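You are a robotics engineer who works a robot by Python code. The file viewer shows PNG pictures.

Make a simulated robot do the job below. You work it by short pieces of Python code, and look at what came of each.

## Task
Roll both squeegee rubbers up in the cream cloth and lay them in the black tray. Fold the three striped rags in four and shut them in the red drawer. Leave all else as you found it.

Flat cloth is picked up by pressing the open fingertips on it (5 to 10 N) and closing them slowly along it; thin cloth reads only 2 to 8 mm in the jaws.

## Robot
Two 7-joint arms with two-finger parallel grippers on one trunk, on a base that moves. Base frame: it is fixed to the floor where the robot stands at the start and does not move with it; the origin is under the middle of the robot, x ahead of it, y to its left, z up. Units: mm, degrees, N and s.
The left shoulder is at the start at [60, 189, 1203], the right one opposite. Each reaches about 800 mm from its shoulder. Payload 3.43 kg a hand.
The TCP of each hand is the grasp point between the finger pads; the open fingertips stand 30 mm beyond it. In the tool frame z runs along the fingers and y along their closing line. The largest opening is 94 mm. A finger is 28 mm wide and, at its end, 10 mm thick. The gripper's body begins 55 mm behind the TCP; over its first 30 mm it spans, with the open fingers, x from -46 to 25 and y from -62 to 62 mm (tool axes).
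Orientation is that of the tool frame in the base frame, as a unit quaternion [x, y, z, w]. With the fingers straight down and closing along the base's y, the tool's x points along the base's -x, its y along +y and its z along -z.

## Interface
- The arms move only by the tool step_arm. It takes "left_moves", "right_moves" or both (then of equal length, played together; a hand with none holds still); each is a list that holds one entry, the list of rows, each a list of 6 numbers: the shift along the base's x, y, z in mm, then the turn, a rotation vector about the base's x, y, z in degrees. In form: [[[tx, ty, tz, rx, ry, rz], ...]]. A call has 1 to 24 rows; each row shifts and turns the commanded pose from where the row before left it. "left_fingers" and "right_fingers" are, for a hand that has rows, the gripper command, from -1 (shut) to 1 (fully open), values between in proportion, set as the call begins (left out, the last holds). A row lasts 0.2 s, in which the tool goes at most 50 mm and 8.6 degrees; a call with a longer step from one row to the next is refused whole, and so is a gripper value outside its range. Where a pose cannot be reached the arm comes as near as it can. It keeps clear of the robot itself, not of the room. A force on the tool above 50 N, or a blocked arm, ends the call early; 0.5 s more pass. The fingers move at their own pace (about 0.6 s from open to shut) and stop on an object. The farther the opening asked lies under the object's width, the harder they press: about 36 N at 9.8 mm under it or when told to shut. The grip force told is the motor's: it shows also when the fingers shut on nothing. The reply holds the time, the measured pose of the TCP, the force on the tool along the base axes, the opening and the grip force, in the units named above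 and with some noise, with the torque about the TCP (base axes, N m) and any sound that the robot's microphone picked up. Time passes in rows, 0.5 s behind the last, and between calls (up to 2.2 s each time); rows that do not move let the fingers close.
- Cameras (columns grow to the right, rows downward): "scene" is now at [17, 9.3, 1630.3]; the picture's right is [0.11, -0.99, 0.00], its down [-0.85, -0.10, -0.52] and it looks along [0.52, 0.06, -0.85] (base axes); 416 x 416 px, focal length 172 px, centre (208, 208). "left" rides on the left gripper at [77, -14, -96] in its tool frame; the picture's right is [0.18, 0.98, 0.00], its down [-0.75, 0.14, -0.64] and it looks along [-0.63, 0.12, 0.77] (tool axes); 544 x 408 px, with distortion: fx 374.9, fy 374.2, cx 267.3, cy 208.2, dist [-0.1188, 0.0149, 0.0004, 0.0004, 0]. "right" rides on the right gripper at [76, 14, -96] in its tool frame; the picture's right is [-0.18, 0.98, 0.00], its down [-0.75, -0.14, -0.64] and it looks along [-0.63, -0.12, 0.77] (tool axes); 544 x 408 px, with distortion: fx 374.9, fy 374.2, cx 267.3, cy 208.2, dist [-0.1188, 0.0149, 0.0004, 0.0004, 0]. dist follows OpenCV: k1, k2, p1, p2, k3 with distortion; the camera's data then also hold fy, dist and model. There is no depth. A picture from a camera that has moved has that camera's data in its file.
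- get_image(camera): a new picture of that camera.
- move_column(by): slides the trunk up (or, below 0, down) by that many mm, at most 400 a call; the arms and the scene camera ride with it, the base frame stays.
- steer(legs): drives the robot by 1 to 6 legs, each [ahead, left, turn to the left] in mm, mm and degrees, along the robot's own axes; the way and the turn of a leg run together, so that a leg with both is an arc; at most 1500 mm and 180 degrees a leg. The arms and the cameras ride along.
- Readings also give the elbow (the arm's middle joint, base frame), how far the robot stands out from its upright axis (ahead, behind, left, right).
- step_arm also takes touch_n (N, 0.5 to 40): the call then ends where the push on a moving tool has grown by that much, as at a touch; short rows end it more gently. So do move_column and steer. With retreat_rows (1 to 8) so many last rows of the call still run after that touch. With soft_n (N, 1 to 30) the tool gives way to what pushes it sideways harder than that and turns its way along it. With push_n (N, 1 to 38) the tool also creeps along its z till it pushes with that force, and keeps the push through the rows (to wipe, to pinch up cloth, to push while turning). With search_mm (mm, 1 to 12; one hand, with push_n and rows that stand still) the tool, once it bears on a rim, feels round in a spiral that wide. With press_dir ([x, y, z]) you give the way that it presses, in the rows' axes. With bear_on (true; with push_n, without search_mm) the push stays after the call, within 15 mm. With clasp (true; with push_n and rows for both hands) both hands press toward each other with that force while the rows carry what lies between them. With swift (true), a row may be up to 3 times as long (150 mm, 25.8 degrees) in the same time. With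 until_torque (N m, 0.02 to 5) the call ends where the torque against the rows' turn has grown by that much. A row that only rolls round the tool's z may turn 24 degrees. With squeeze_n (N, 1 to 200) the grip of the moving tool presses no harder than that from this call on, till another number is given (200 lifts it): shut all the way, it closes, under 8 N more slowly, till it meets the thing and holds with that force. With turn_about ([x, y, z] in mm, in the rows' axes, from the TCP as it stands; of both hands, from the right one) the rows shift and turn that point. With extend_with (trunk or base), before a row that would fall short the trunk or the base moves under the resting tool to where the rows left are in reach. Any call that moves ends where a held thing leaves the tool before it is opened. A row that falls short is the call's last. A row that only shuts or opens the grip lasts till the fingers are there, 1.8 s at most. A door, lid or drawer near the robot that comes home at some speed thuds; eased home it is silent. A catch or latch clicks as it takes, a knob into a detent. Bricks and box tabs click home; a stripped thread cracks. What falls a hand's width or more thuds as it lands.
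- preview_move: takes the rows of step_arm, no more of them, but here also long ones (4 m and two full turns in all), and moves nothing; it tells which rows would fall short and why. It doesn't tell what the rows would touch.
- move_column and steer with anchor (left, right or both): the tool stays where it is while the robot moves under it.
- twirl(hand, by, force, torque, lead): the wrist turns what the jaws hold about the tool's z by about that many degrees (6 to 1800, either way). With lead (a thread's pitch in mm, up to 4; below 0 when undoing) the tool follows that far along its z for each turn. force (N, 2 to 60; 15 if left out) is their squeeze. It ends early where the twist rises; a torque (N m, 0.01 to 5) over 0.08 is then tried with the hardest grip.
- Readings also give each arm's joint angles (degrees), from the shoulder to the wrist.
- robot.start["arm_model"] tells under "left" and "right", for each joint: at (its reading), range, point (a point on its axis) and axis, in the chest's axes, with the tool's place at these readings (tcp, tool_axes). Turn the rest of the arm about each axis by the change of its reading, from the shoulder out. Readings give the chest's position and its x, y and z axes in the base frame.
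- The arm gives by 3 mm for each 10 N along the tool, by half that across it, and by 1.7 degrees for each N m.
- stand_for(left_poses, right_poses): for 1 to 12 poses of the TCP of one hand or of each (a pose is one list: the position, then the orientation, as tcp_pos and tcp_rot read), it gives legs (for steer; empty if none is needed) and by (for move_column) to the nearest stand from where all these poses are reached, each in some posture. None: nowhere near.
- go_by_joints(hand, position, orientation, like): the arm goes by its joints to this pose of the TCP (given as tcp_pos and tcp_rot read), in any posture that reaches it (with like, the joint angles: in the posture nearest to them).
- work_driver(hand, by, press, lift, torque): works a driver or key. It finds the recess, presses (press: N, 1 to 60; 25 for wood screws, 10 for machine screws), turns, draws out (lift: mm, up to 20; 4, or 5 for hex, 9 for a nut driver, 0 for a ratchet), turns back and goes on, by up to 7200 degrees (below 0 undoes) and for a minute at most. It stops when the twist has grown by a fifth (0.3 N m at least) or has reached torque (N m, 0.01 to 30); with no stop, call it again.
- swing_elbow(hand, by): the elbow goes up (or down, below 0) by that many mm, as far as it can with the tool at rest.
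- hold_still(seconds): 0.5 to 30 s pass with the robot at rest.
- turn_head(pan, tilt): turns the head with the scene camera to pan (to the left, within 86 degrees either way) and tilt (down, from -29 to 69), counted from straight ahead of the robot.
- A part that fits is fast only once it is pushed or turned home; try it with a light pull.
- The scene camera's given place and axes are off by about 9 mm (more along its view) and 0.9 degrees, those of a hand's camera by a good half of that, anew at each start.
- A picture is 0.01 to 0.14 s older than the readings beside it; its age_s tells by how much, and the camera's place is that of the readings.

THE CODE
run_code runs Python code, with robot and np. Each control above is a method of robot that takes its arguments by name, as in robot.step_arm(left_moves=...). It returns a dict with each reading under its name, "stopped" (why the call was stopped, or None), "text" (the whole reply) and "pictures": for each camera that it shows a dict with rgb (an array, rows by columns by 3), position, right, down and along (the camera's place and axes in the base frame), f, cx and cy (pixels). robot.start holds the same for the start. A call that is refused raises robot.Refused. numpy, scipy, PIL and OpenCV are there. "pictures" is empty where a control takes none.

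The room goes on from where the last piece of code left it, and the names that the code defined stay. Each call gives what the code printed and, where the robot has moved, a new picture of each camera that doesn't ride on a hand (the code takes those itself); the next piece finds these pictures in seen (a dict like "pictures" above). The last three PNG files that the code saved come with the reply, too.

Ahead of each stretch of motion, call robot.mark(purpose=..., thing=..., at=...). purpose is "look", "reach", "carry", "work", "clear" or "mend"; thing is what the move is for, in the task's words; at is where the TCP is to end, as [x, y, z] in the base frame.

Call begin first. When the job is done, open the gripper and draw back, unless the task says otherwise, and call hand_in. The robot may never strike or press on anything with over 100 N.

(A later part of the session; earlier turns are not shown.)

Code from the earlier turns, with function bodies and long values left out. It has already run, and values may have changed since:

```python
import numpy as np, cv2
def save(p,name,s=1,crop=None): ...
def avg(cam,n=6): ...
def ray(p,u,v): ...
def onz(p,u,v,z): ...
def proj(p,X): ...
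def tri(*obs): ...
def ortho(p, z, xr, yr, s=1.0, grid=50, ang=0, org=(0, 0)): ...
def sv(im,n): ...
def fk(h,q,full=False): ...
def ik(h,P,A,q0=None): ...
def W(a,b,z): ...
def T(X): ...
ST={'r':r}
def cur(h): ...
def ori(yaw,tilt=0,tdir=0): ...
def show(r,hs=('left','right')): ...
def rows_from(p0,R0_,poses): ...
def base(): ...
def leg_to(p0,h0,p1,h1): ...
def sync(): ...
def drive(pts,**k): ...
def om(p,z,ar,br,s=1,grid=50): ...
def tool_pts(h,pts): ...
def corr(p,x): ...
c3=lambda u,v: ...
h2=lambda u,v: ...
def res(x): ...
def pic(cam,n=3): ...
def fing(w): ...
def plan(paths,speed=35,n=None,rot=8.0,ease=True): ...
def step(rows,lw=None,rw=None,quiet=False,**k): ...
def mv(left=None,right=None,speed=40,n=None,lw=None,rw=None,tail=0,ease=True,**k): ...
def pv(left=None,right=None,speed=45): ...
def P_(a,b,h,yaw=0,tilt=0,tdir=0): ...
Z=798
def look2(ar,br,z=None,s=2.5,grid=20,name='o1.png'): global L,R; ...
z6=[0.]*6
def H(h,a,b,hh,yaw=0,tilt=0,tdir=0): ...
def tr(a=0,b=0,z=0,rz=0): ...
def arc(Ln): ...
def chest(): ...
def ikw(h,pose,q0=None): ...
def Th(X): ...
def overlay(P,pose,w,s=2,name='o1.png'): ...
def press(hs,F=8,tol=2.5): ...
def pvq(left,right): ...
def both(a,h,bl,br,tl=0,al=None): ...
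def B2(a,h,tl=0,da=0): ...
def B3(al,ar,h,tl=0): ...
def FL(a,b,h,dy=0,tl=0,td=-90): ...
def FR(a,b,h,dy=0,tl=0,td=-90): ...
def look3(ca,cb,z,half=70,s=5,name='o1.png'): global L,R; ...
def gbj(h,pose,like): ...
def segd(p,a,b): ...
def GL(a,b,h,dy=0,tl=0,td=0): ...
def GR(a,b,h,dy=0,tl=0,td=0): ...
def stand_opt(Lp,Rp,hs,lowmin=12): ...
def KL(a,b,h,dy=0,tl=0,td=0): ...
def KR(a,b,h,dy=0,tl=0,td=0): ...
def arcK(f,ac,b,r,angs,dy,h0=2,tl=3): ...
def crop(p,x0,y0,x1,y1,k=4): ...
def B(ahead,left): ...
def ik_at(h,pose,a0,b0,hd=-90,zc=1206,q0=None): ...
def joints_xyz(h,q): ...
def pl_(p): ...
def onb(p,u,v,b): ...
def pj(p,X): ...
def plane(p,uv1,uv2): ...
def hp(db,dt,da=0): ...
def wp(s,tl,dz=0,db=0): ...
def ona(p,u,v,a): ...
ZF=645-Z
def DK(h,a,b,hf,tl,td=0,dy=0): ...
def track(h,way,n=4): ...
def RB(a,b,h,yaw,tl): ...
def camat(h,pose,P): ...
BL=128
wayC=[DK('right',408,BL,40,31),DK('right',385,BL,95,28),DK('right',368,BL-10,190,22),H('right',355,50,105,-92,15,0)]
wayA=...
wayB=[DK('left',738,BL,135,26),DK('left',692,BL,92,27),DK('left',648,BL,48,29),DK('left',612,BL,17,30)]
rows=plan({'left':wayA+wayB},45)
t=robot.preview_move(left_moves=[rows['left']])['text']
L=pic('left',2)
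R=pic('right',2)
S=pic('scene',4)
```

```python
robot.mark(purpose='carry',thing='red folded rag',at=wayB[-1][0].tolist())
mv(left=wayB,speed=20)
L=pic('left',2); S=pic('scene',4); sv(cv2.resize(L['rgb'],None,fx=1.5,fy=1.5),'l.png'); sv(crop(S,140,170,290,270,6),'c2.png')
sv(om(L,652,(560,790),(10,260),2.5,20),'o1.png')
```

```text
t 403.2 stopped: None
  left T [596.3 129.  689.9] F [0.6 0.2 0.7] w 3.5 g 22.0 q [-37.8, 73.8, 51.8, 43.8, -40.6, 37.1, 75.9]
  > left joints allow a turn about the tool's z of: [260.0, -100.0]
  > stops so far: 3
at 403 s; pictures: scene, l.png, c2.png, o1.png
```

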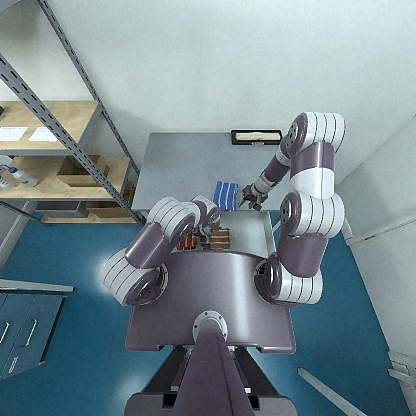

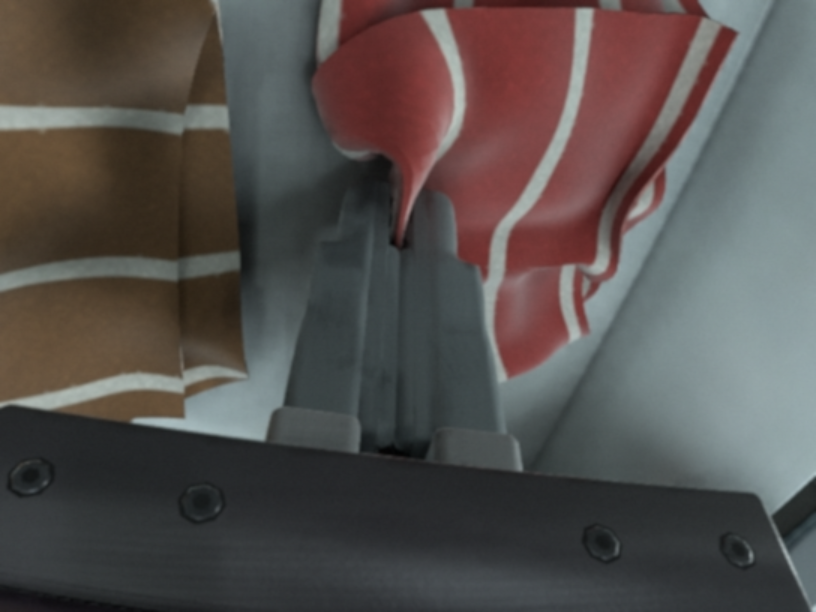

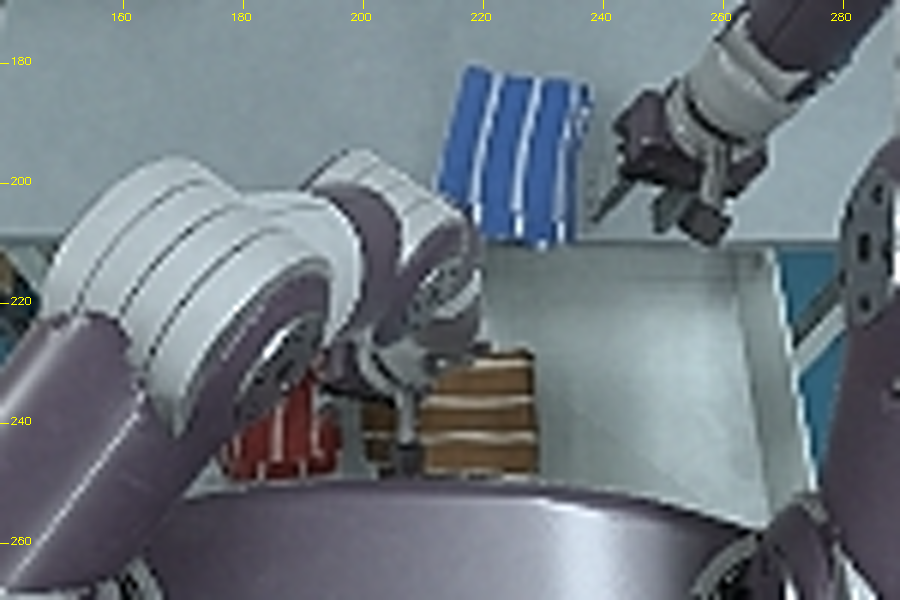

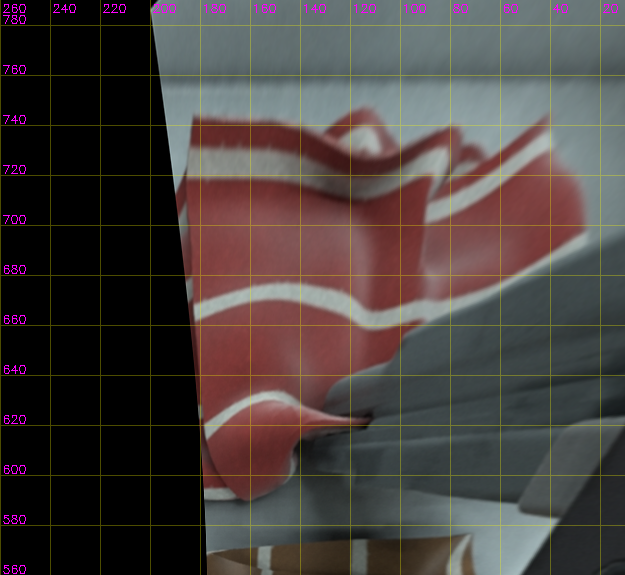

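```python
robot.mark(purpose='clear',thing='red folded rag',at=DK('left',640,BL+10,125,12)[0].tolist())
step({'left':[tr(-1,0,2),tr(-2,0,3)]},lw=34,squeeze_n=200)
mv(left=[DK('left',598,BL,45,29),DK('left',596,BL+6,85,24)],speed=26)
L1=pic('left',2)
mv(left=[DK('left',650,BL+22,135,10)],speed=30,lw=60)
L2=pic('left',2); S=pic('scene',4)
sv(np.hstack([L1['rgb'],L2['rgb']]),'lr.png'); sv(crop(S,140,190,260,270,7),'c2.png')
sv(np.hstack([om(P,652,(560,790),(0,250),2.2,20) for P in (L1,L2)]),'o1.png')
```

```text
t 404.8 stopped: None
  left T [593.7 128.6 694.8] F [ 0.3 -0.1  0.3] w 33.4 g 0.0 q [-38.3, 73.1, 51.6, 44.3, -40.1, 37.9, 75.7]
  > left joints allow a turn about the tool's z of: [260.0, -100.0]
  > stops so far: 3
t 406.0 stopped: None
  left T [584.1 135.  760.1] F [ 0.8 -0.1  0.4] w 33.4 g 0.0 q [-37.5, 51.5, 61.1, 58.1, -39.9, 30.0, 76.4]
  > left joints allow a turn about the tool's z of: [270.0, -110.0]
  > stops so far: 3
t 407.3 stopped: None
  left T [645.1 149.  812.1] F [0.5 0.1 0. ] w 59.5 g 0.1 q [-21.0, 26.1, 75.0, 75.1, -51.5, 12.0, 72.4]
  > left joints allow a turn about the tool's z of: [330.0, -120.0]
  > stops so far: 3
at 407 s; pictures: scene, lr.png, c2.png, o1.png
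```

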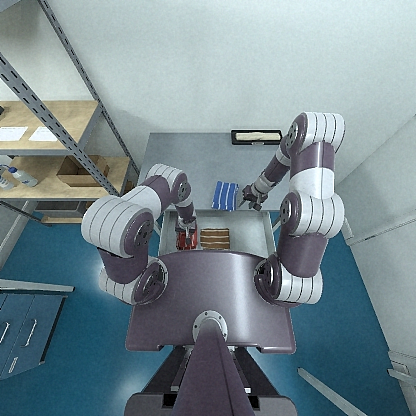

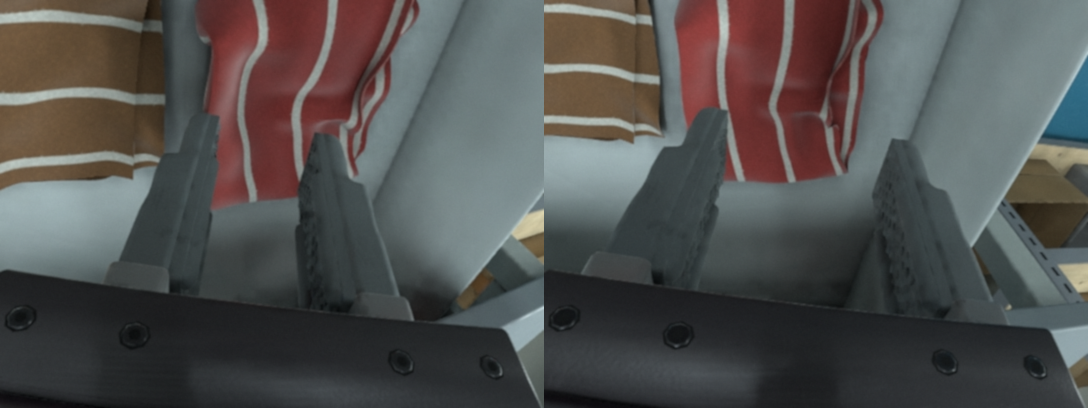

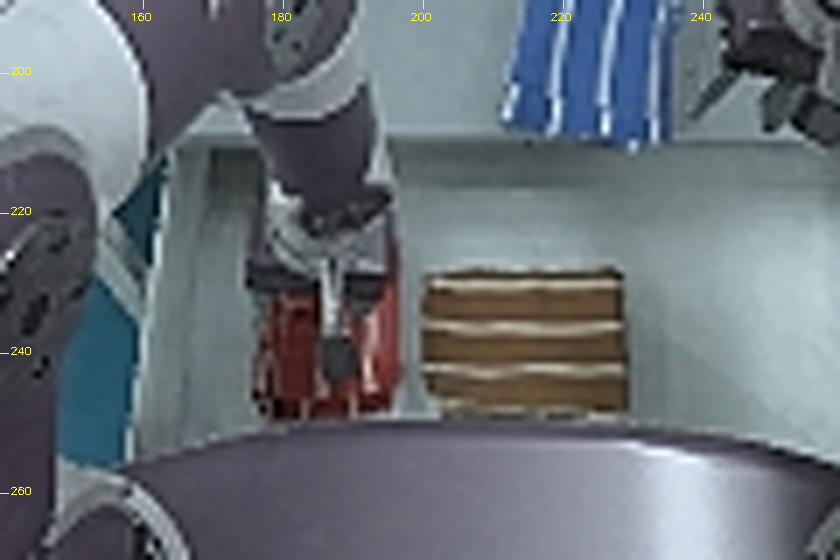

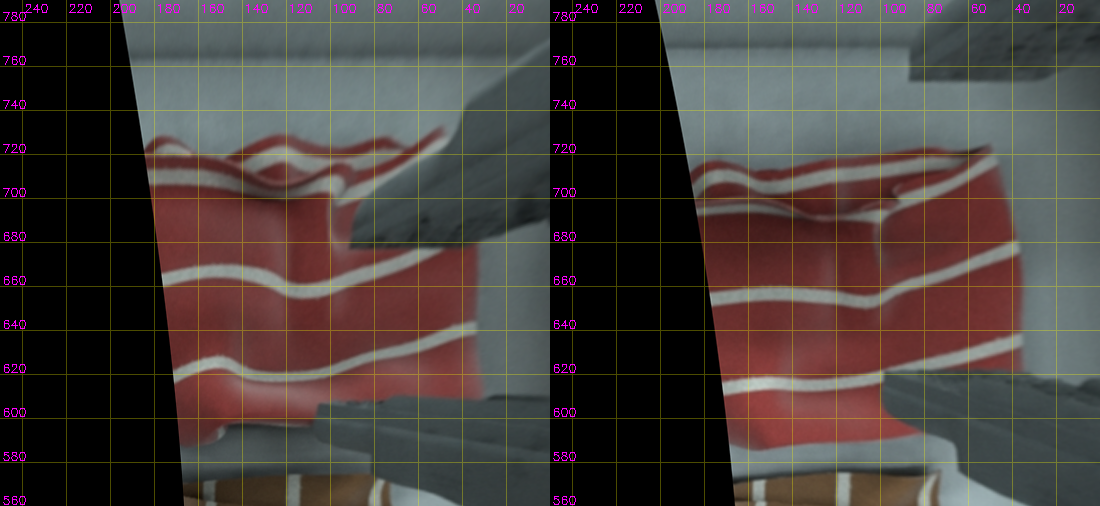

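```python
def DY(a,b,hf,tl=12,td=0,dy=0): return H('left',a,b,ZF+hf,dy,tl,td)
ps=DY(622,148,112,12)
pv(left=[ps]); track('left',[ps],8)
robot.mark(purpose='mend',thing='red folded rag',at=DY(655,150,12)[0].tolist())
mv(left=[ps],speed=30,lw=70)
L3=pic('left',3)
sv(cv2.resize(L3['rgb'],None,fx=1.6,fy=1.6),'l.png')
sv(np.hstack([om(P,655,(560,790),(0,260),2.1,20) for P in (L3,L2)]),'o1.png'); print(T(L3['position']),T(L2['position']),T(L1['position']))
```

```text
13 every row is in reach
[622.  148.  759.6] [-27.5  24.5  93.2  48.7 -29.6  21.8 146. ] 0.0 el [227.  100.5  40.6] wr [ 313.5   55.9 -214.1]
t 410.2 stopped: None
  left T [615.8 148.5 788.8] F [ 0.5 -0.1  0.5] w 69.4 g 0.0 q [-27.6, 27.4, 86.1, 56.4, -34.2, 18.9, 151.3]
  > left joints allow a turn about the tool's z of: [360.0, -30.0]
  > stops so far: 3
[523.  135.6 864.7] [616.8 222.2 902.5] [535.3 208.9 841. ]
at 410 s; pictures: scene, l.png, o1.png
```

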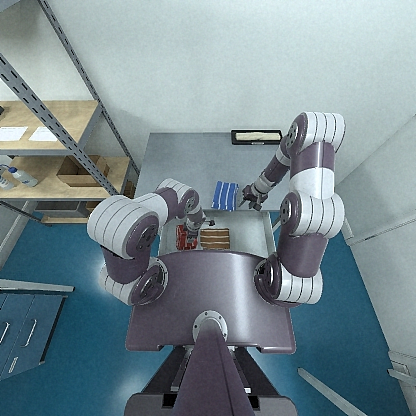

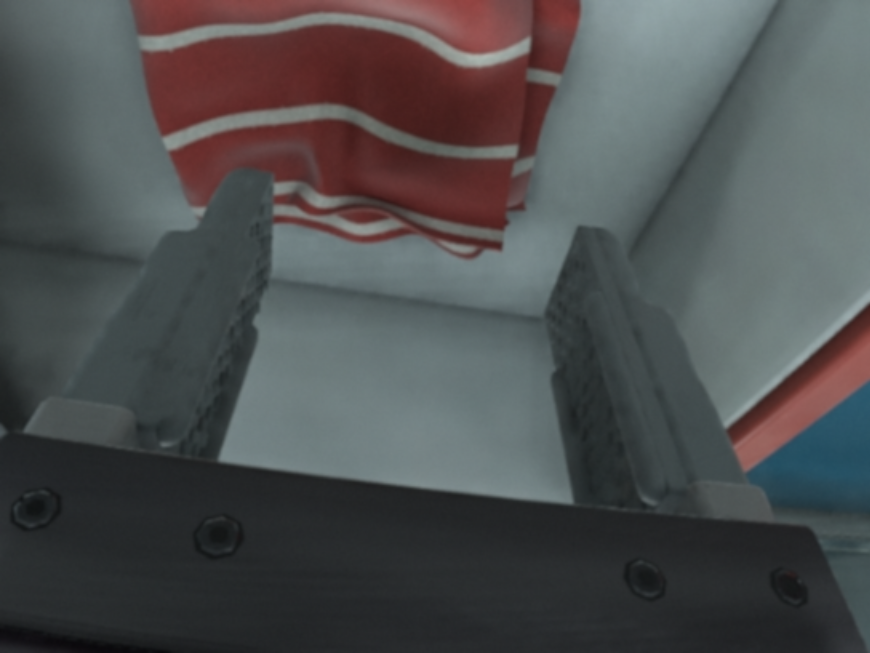

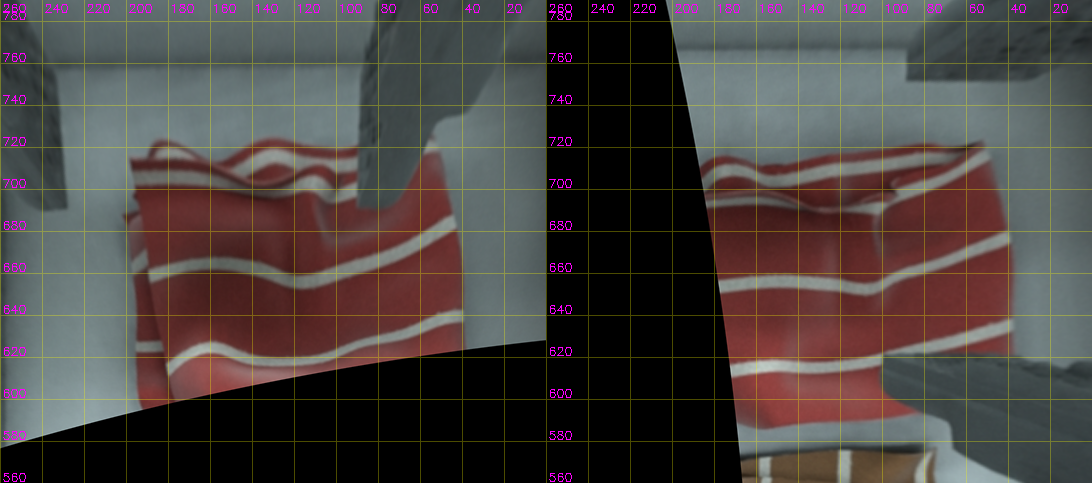

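```python
w1=[DY(650,141,60,11),DY(658,139,24,10)]
pv(left=w1+[DY(658,139,2,10)])
robot.mark(purpose='mend',thing='red folded rag',at=DY(658,139,8,10)[0].tolist())
r=mv(left=w1,speed=30,lw=46)
f0=r['left_force'][2]
r=step({'left':[tr(0,0,-3)]*9},touch_n=4)
print(Th(cur('left')[0]+cur('left')[1].apply([0,0,30.]))[2]-ZF-2.6,f0)
L4=pic('left',2); sv(cv2.resize(L4['rgb'],None,fx=1.6,fy=1.6),'l.png')
```

```text
4 every row is in reach
t 411.7 stopped: None
  left T [652.8 138.7 700.8] F [ 0.7 -0.1  0.5] w 45.4 g 0.1 q [-18.8, 50.7, 84.7, 37.4, -42.5, 14.1, 150.6]
  > left joints allow a turn about the tool's z of: [360.0, -30.0]
  > stops so far: 3
t 414.1 stopped: stopped in row 9 (left hand): the force on the tool changed by as much as was asked; the commanded pose now lies on the row's line, as far along as the tool got
  left T [652.4 139.1 679.4] F [ 0.1 -0.3  2.8] w 45.4 g 0.0 q [-18.8, 57.3, 82.3, 33.2, -42.5, 14.1, 150.6]
  > left joints allow a turn about the tool's z of: [360.0, -30.0]
  > stops so far: 3
  > stopped in row 9 (left hand): the force on the tool changed by as much as was asked; the commanded pose now lies on the row's line, as far along as the tool got
2.2678835212496096 0.5
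at 414 s; pictures: scene, l.png
```

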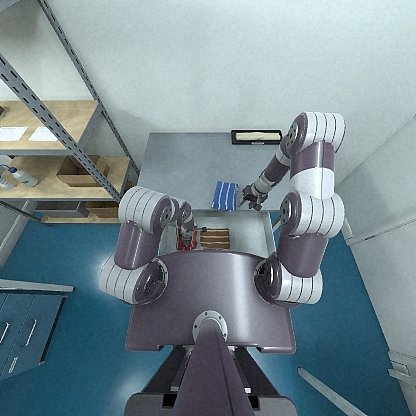

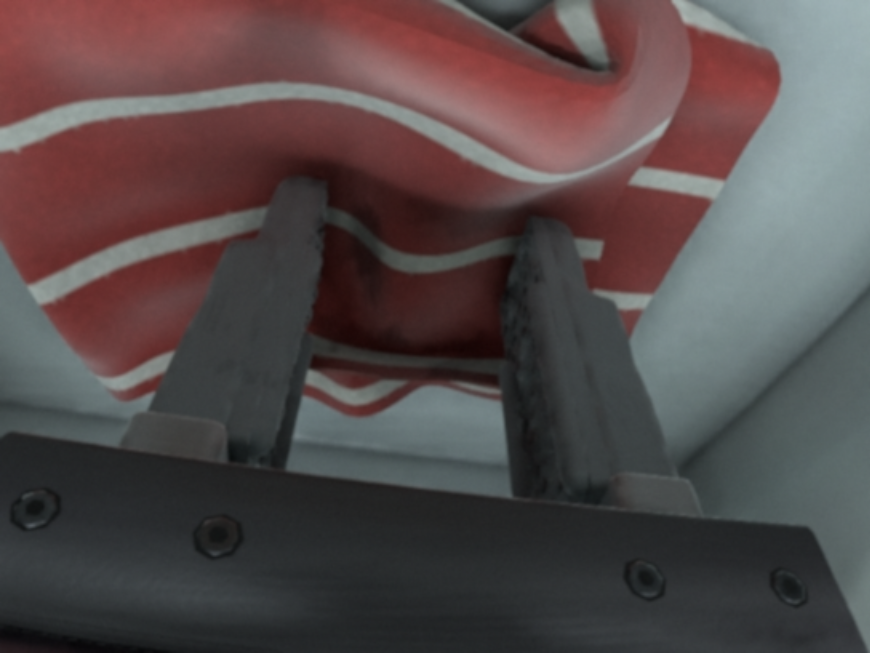

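```python
robot.mark(purpose='mend',thing='red folded rag',at=cur('left')[0].tolist())
step({'left':[tr(0,1,-0.6),tr(0,2,0)]},lw=67)
L4=pic('left',2)
robot.mark(purpose='clear',thing='red folded rag',at=DY(612,148,125,12)[0].tolist())
mv(left=[DY(656,142,22,10),DY(636,145,75,10),DY(608,146,128,10)],speed=30)
L5=pic('left',3); S=pic('scene',4)
sv(np.hstack([L4['rgb'],L5['rgb']]),'lr.png')
sv(np.hstack([om(P,652,(560,790),(0,260),2.1,20) for P in (L3,L5)]),'o1.png'); sv(crop(S,140,190,260,270,7),'c2.png')
```

```text
t 414.8 stopped: None
  left T [652.6 141.2 679.1] F [ 1.  -0.5  2.4] w 66.6 g 0.0 q [-18.9, 57.0, 83.4, 32.6, -43.1, 13.9, 151.4]
  > left joints allow a turn about the tool's z of: [360.0, -30.0]
  > stops so far: 3
t 416.5 stopped: None
  left T [602.8 146.  804.6] F [ 0.3 -0.1  0.3] w 66.6 g 0.0 q [-28.6, 25.0, 83.2, 61.3, -30.6, 17.7, 148.7]
  > left joints allow a turn about the tool's z of: [360.0, -30.0]
  > stops so far: 3
at 416 s; pictures: scene, lr.png, o1.png, c2.png
```

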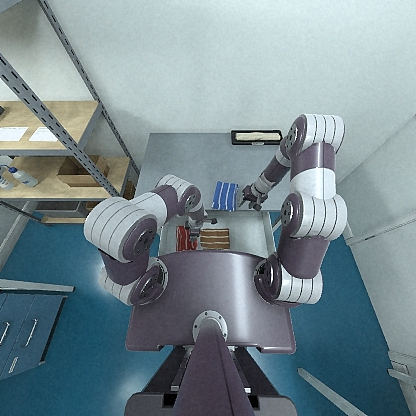

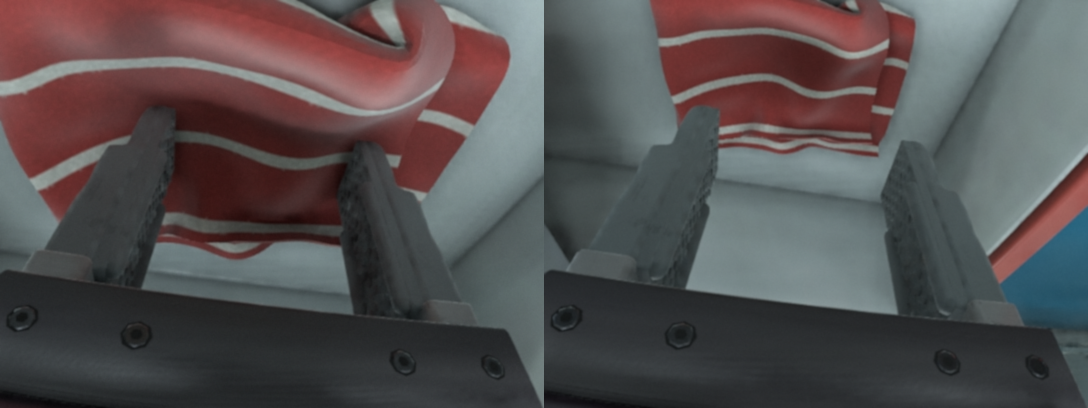

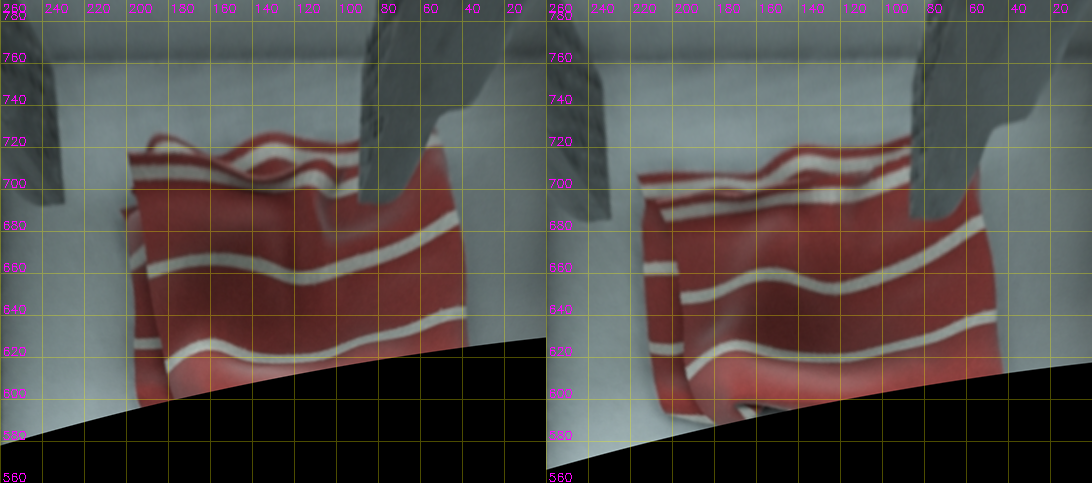

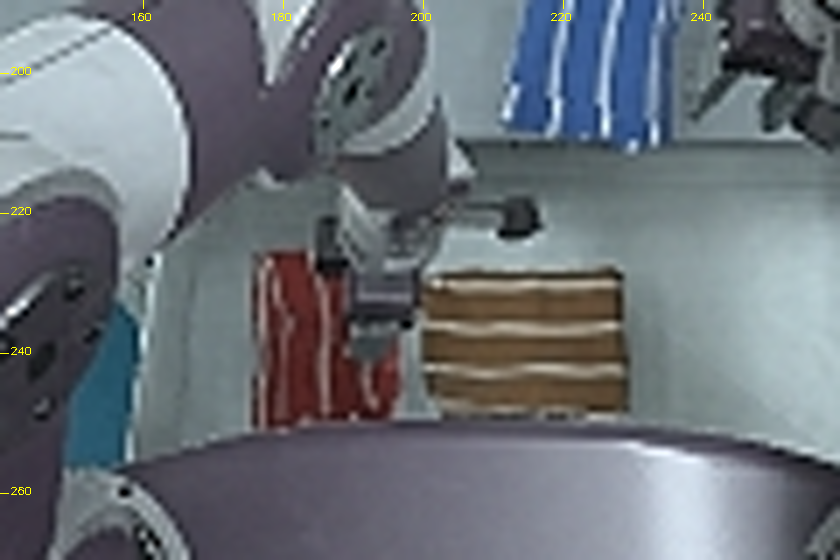

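```python
def RU(a,b,h,dy=-7,tl=5): return H('right',a,b,h,-90+dy,tl,180+dy)
wl=[H('left',660,135,70,-8,10,0),H('left',765,60,125,-25,6,0)]
wr=[H('right',425,-20,90,-95,6,0),RU(486,-70,40)]
rows=plan({'left':wl,'right':wr},40); t=robot.preview_move(left_moves=[rows['left']],right_moves=[rows['right']])['text']; print(t)
if t.startswith('every row'):
    robot.mark(purpose='reach',thing='blue folded rag',at=RU(486,-70,2)[0].tolist())
    mv(left=wl,right=wr,speed=40,rw=58)
R=pic('right',3); L=pic('left',2); S=pic('scene',4)
sv(np.hstack([L['rgb'],R['rgb']]),'lr.png')
sv(om(R,Z+6,(380,560),(-190,30),3,20),'o1.png'); sv(crop(S,140,170,290,270,6),'c2.png')
```

```text
every row is in reach
t 419.2 stopped: None
  left T [761.   60.  955.4] F [ 0.4 -0.1  0.3] w 66.6 g 0.1 q [5.6, 12.9, 53.9, 88.0, -13.5, 25.0, 71.7]
  right T [489.6 -70.  867.8] F [-0.3  0.3 -0.3] w 58.2 g 0.0 q [-20.7, 73.6, -1.8, 70.7, -7.0, 40.0, 33.0]
  > left joints allow a turn about the tool's z of: [250.0, -100.0]
  > right joints allow a turn about the tool's z of: [140.0, -200.0]
  > stops so far: 3
at 419 s; pictures: scene, lr.png, o1.png, c2.png
```

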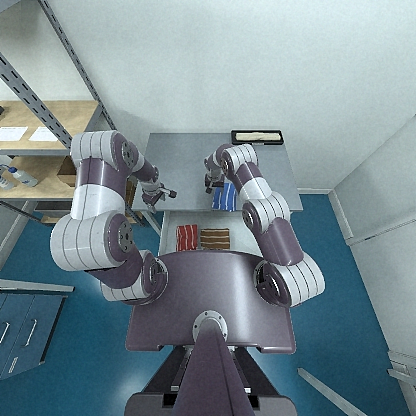

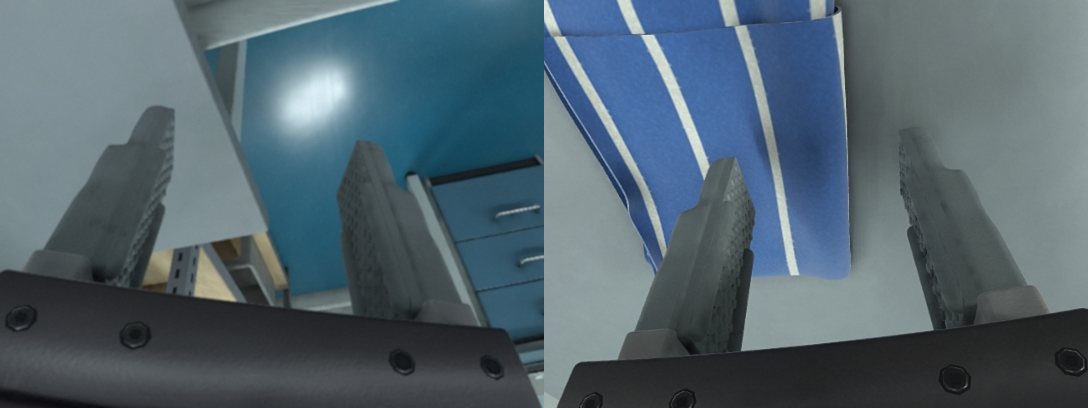

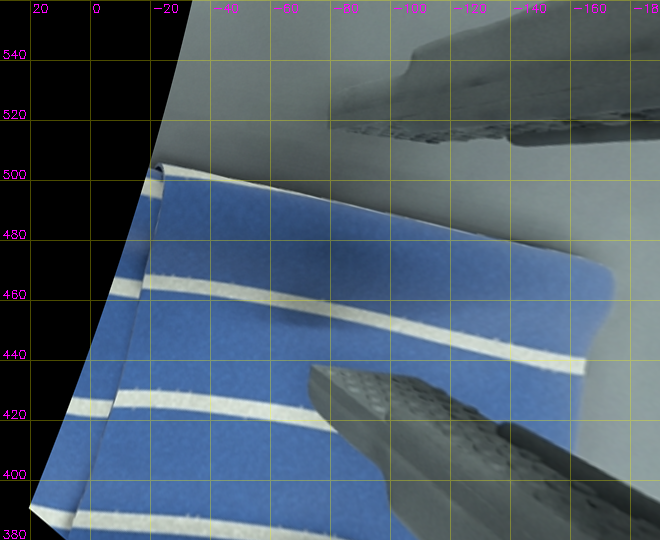

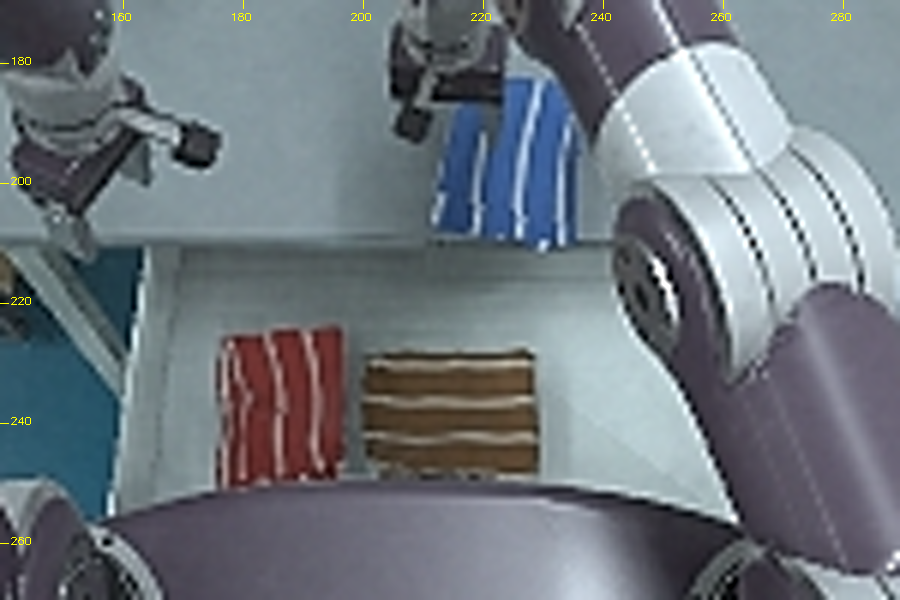

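```python
gb=RU(470.5,-79,1,-12.5,4)
robot.mark(purpose='reach',thing='blue folded rag',at=gb[0].tolist())
mv(right=[RU(472,-78,20,-12,4),gb],speed=14,rw=53,tail=1)
press(['right'],F=7.5)
R0=pic('right',1)
f=ST['r']['right_force'][2]
if 4<f<12:
    robot.mark(purpose='work',thing='blue folded rag',at=cur('right')[0].tolist())
    step({'right':[z6]*7},rw=0,squeeze_n=8)
R=pic('right',2); sv(np.hstack([R0['rgb'],R['rgb']]),'lr.png')
```

```text
t 420.7 stopped: None
  right T [472.1 -79.6 830.4] F [-0.7  0.8  2.9] w 53.1 g 0.0 q [-18.0, 80.1, -1.8, 64.5, -5.5, 39.2, 34.6]
  > right joints allow a turn about the tool's z of: [130.0, -200.0]
  > stops so far: 3
t 421.1 stopped: None
  right T [472.2 -79.7 830.3] F [-2.   0.9  4.9] w 53.0 g 0.0 q [-18.0, 80.2, -1.8, 64.4, -5.3, 39.3, 34.4]
  > right joints allow a turn about the tool's z of: [130.0, -200.0]
  > stops so far: 3
t 421.6 stopped: None
  right T [472.  -79.7 830.2] F [-0.7  1.9  7.1] w 53.1 g 0.1 q [-17.8, 80.3, -1.8, 64.4, -5.0, 39.2, 34.0]
  > right joints allow a turn about the tool's z of: [130.0, -200.0]
  > stops so far: 3
t 426.2 stopped: None
  right T [472.2 -80.3 830.5] F [ 0.7 -0.1  6.7] w 13.8 g 5.5 q [-17.9, 80.2, -1.7, 64.2, -5.3, 39.4, 34.4]
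  > right joints allow a turn about the tool's z of: [130.0, -200.0]
  > stops so far: 3
at 426 s; pictures: scene, lr.png
```

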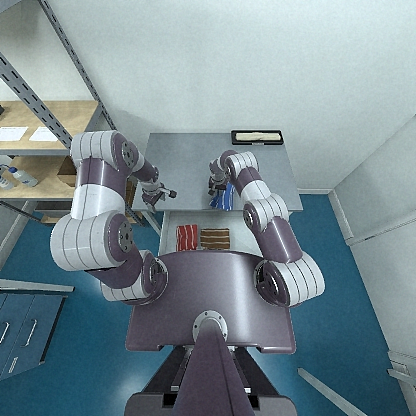

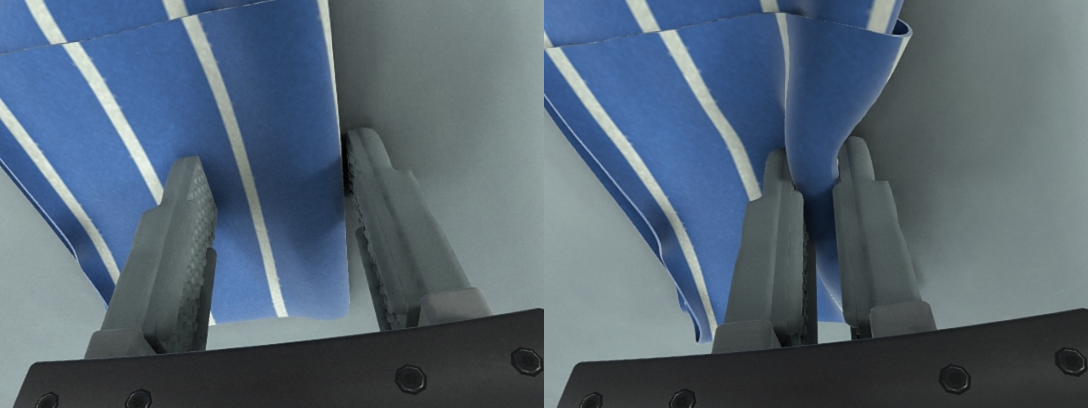

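```python
def DB(a,b,hf,tl,dy=0): return RU(a,b,ZF+hf,dy,tl)
robot.mark(purpose='carry',thing='blue folded rag',at=DB(345,BL,14,31)[0].tolist())
mv(right=[RU(470,-79,7,-12.5,4),RU(463,-77,30,-12,6),RU(450,-74,60,-11,8)],speed=16,squeeze_n=15)
R=pic('right',2); S=pic('scene',3); sv(cv2.resize(R['rgb'],None,fx=1.5,fy=1.5),'r.png'); sv(crop(S,170,160,290,250,6),'c2.png')
```

```text
t 427.7 stopped: None
  right T [454.  -74.1 884.7] F [ 0.1  0.4 -0.6] w 10.6 g 14.1 q [-17.7, 70.3, -0.6, 72.6, -10.7, 41.6, 36.8]
  > right joints allow a turn about the tool's z of: [130.0, -200.0]
  > stops so far: 3
at 428 s; pictures: scene, r.png, c2.png
```

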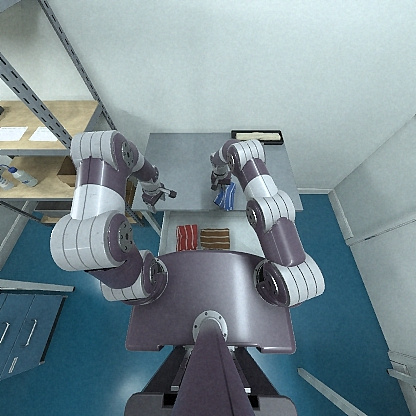

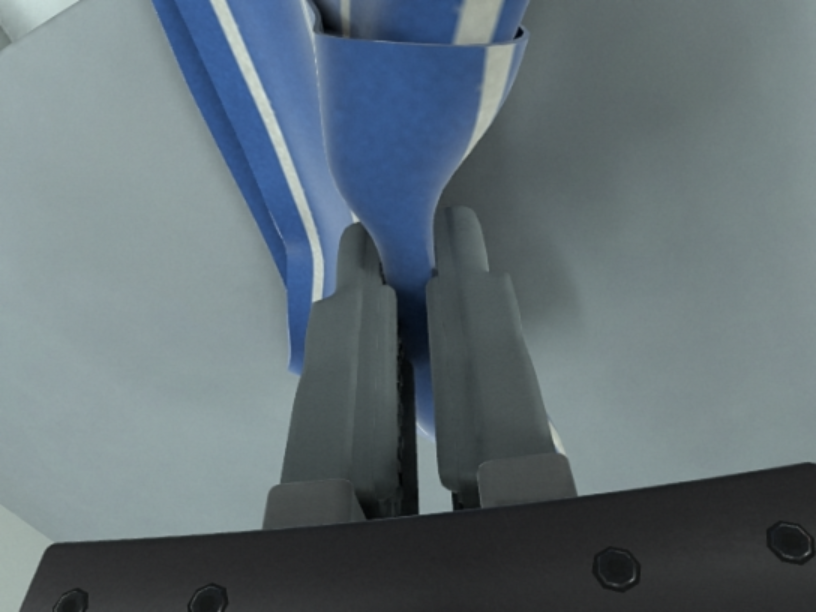

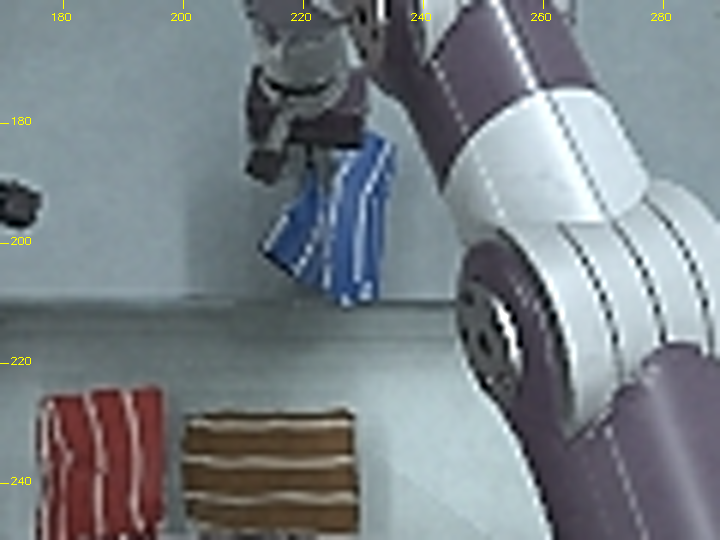

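```python
wayA=[RU(428,-68,108,-9,11),RU(395,-45,150,-7,15),RU(315,55,152,-3,23),RU(255,120,128,0,26),RU(243,BL,70,0,26),RU(238,BL,30,0,26),DB(214,BL,150,26)]
wayB=[DB(228,BL,124,26),DB(272,BL,82,27),DB(316,BL,42,29),DB(352,BL,14,31)]
rows=plan({'right':wayA+wayB},45); t=robot.preview_move(right_moves=[rows['right']])['text']; print(t); track('right',wayA+wayB)
if t.startswith('every row'):
    robot.mark(purpose='carry',thing='blue folded rag',at=wayB[-1][0].tolist())
    mv(right=wayA,speed=28)
R=pic('right',2); S=pic('scene',4); sv(cv2.resize(R['rgb'],None,fx=1.5,fy=1.5),'r.png'); sv(crop(S,170,190,290,270,7),'c2.png')
```

```text
every row is in reach
[428. -68. 906.] [-16.7  63.1  -1.2  77.9 -13.9  45.8  35.8] 0.0 el [ 343.5 -103.6  116.6] wr [536.2 -45.5 -67.3]
[395. -45. 948.] [-15.6  53.8  -0.   87.6 -19.4  46.1  36.8] 0.0 el [ 324.6 -115.3  160.3] wr [513.6 -62.6 -29.1]
[315.  55. 950.] [-12.4  37.7  10.8 112.2 -43.2  33.4  54.6] 0.0 el [ 291.4 -138.1  205.6] wr [ 411.1 -111.6  -38. ]
[255. 120. 926.] [ -5.8  28.2  28.3 118.5 -74.6  26.9  79.1] 0.0 el [ 283.6 -166.5  199.1] wr [ 341.5 -160.5  -67.2]
[243. 128. 868.] [ -3.5  32.7  40.9 107.8 -89.7  26.   93.3] 0.0 el [ 305.4 -174.4  145.9] wr [ 333.7 -172.5 -125.3]
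[238. 128. 828.] [ -2.5  38.1  46.2  99.6 -95.8  26.1  99. ] 0.0 el [ 317.3 -178.3  106.9] wr [ 333.8 -177.4 -165.3]
[214. 128. 795.] [   2.5   43.    49.9   92.2 -103.    26.7  101.5] 0.0 el [ 323.1 -201.2   74.2] wr [ 334.  -201.4 -198.3]
[228. 128. 769.] [  -0.4   48.2   50.5   87.5 -102.3   26.7  104. ] 0.0 el [ 328.2 -187.6   48.3] wr [ 334.  -187.4 -224.3]
[272. 128. 727.] [-10.2  59.   47.4  80.7 -94.1  26.6 105.8] 0.0 el [ 332.5 -140.1    4.6] wr [ 333.9 -139.7 -268.1]
[316. 128. 687.] [-20.1  71.8  39.5  74.7 -80.8  27.5 102.1] 0.0 el [327.1 -91.  -39.3] wr [ 333.8  -88.5 -311.9]
[352. 128. 659.] [-27.6  82.2  31.1  69.6 -67.1  29.8  95.3] 0.0 el [314.8 -55.2 -72.1] wr [ 333.7  -45.3 -344. ]
t 432.0 stopped: None
  right T [227.  129.1 821.2] F [0.8 1.4 0.1] w 10.6 g 14.3 q [2.5, 41.8, 52.1, 90.8, -101.6, 26.5, 100.2]
  > right joints allow a turn about the tool's z of: [110.0, -290.0]
  > stops so far: 3
at 432 s; pictures: scene, r.png, c2.png
```

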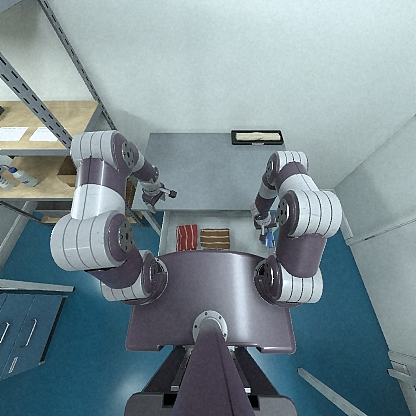

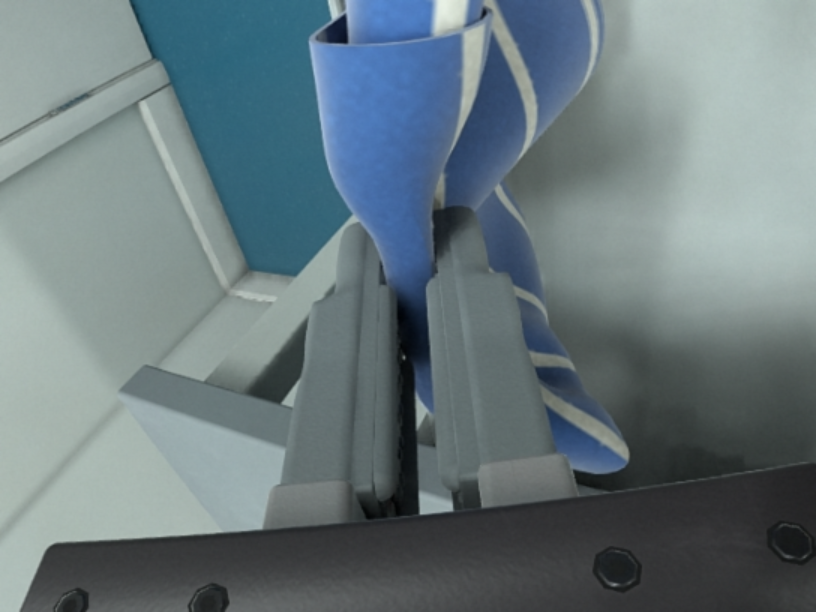

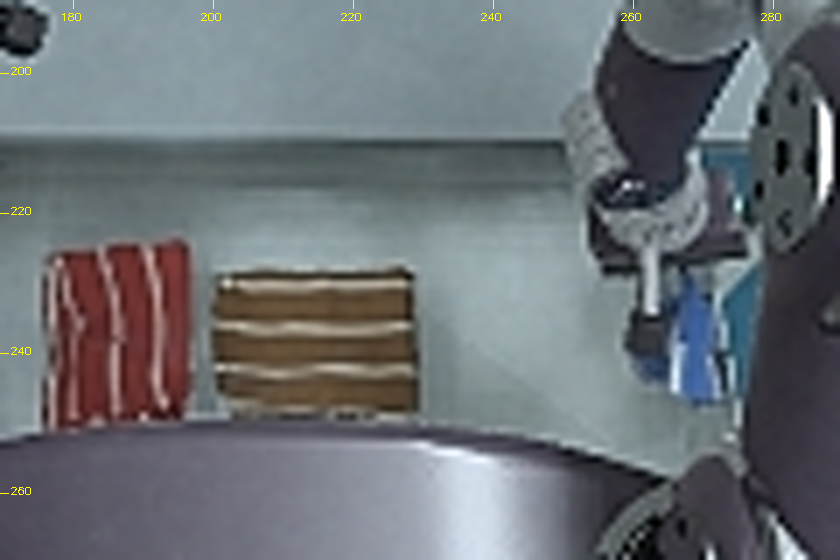

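```python
wayB=[DB(232,BL,130,26),DB(282,BL,86,27),DB(328,BL,44,29),DB(364,BL,14,31)]
robot.mark(purpose='carry',thing='blue folded rag',at=wayB[-1][0].tolist())
mv(right=wayB,speed=20)
R=pic('right',2); S=pic('scene',4); sv(cv2.resize(R['rgb'],None,fx=1.5,fy=1.5),'r.png'); sv(crop(S,170,190,290,270,7),'c2.png')
sv(om(R,650,(190,420),(10,260),2.5,20),'o1.png')
```

```text
t 435.2 stopped: None
  right T [379.9 127.2 684.8] F [1.1 1.9 0.6] w 10.6 g 14.6 q [-29.6, 81.2, 33.2, 67.0, -62.9, 30.2, 92.8]
  > right joints allow a turn about the tool's z of: [100.0, -270.0]
  > stops so far: 3
at 435 s; pictures: scene, r.png, c2.png, o1.png
```

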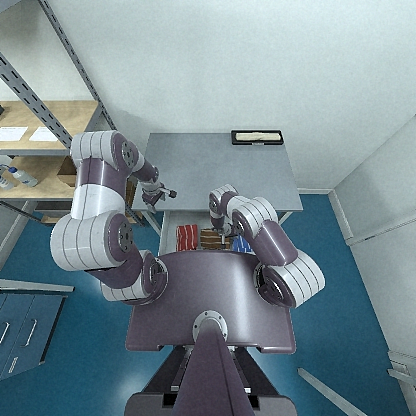

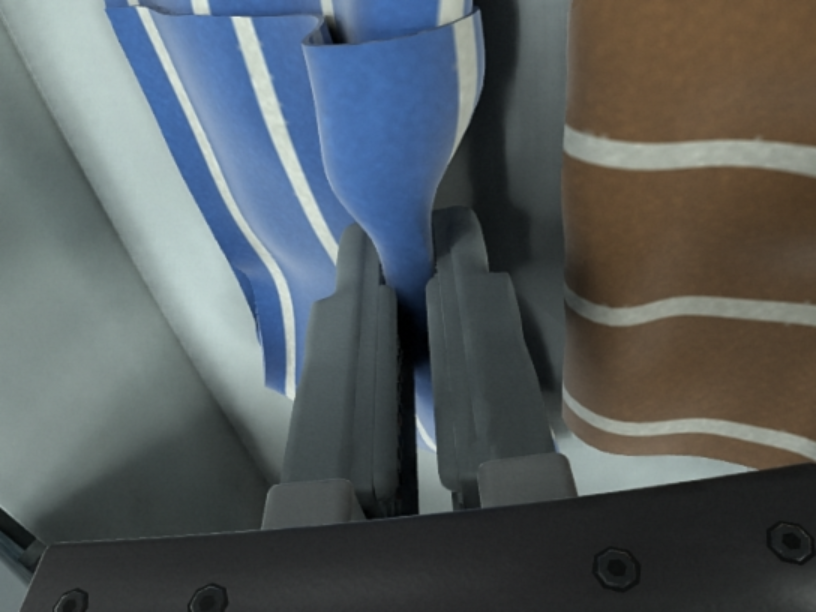

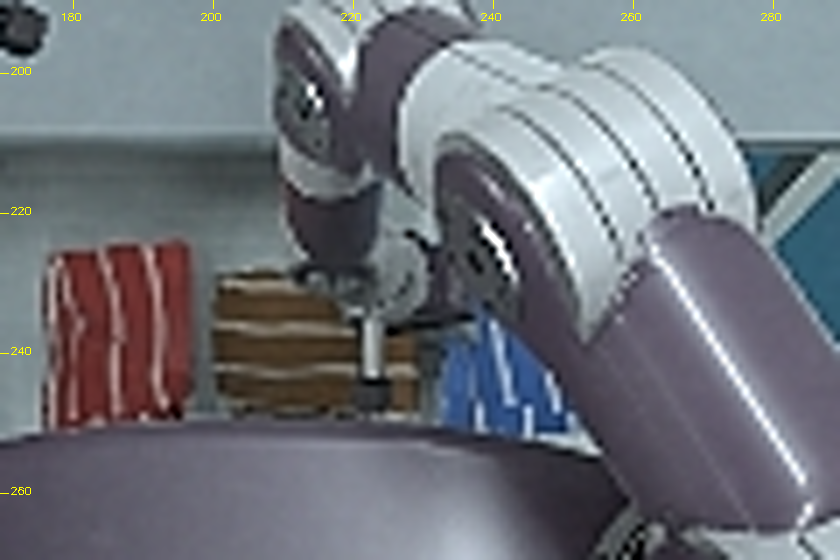

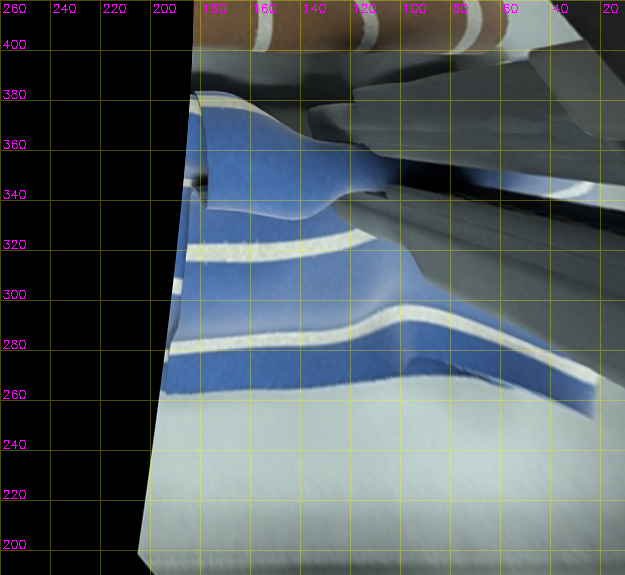

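```python
wayC=[DB(368,BL,45,28),DB(358,BL+12,95,20),DB(345,BL+25,150,14)]
pv(right=wayC)
robot.mark(purpose='clear',thing='blue folded rag',at=wayC[-1][0].tolist())
step({'right':[tr(0,0,2),tr(1,0,4)]},rw=38,squeeze_n=200)
mv(right=wayC[:2],speed=24)
R1=pic('right',2)
mv(right=wayC[2:],speed=30)
R2=pic('right',2); S=pic('scene',4)
sv(np.hstack([R1['rgb'],R2['rgb']]),'lr.png'); sv(crop(S,160,190,290,270,7),'c2.png')
sv(np.hstack([om(P,650,(190,430),(0,250),2.2,20) for P in (R1,R2)]),'o1.png'); print(T(R1['position']),T(R2['position']))
```

```text
5 every row is in reach
t 435.8 stopped: None
  right T [381.  128.3 690.9] F [1.3 1.6 0.4] w 37.6 g 0.1 q [-29.8, 79.8, 33.7, 68.1, -62.9, 30.2, 92.9]
  > right joints allow a turn about the tool's z of: [100.0, -270.0]
  > stops so far: 3
t 437.3 stopped: None
  right T [368.1 138.8 768. ] F [0.5 0.6 0.2] w 37.6 g 0.1 q [-22.5, 52.1, 50.8, 81.6, -80.0, 18.8, 102.8]
  > right joints allow a turn about the tool's z of: [110.0, -300.0]
  > stops so far: 3
t 438.4 stopped: None
  right T [351.6 153.5 824.9] F [0.1 0.7 0.1] w 37.6 g 0.0 q [-16.1, 33.1, 60.7, 90.3, -92.7, 13.5, 109.4]
  > right joints allow a turn about the tool's z of: [110.0, -320.0]
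  > stops so far: 3
[408.3 217.  848.2] [383.5 232.4 908. ]
at 438 s; pictures: scene, lr.png, c2.png, o1.png
```

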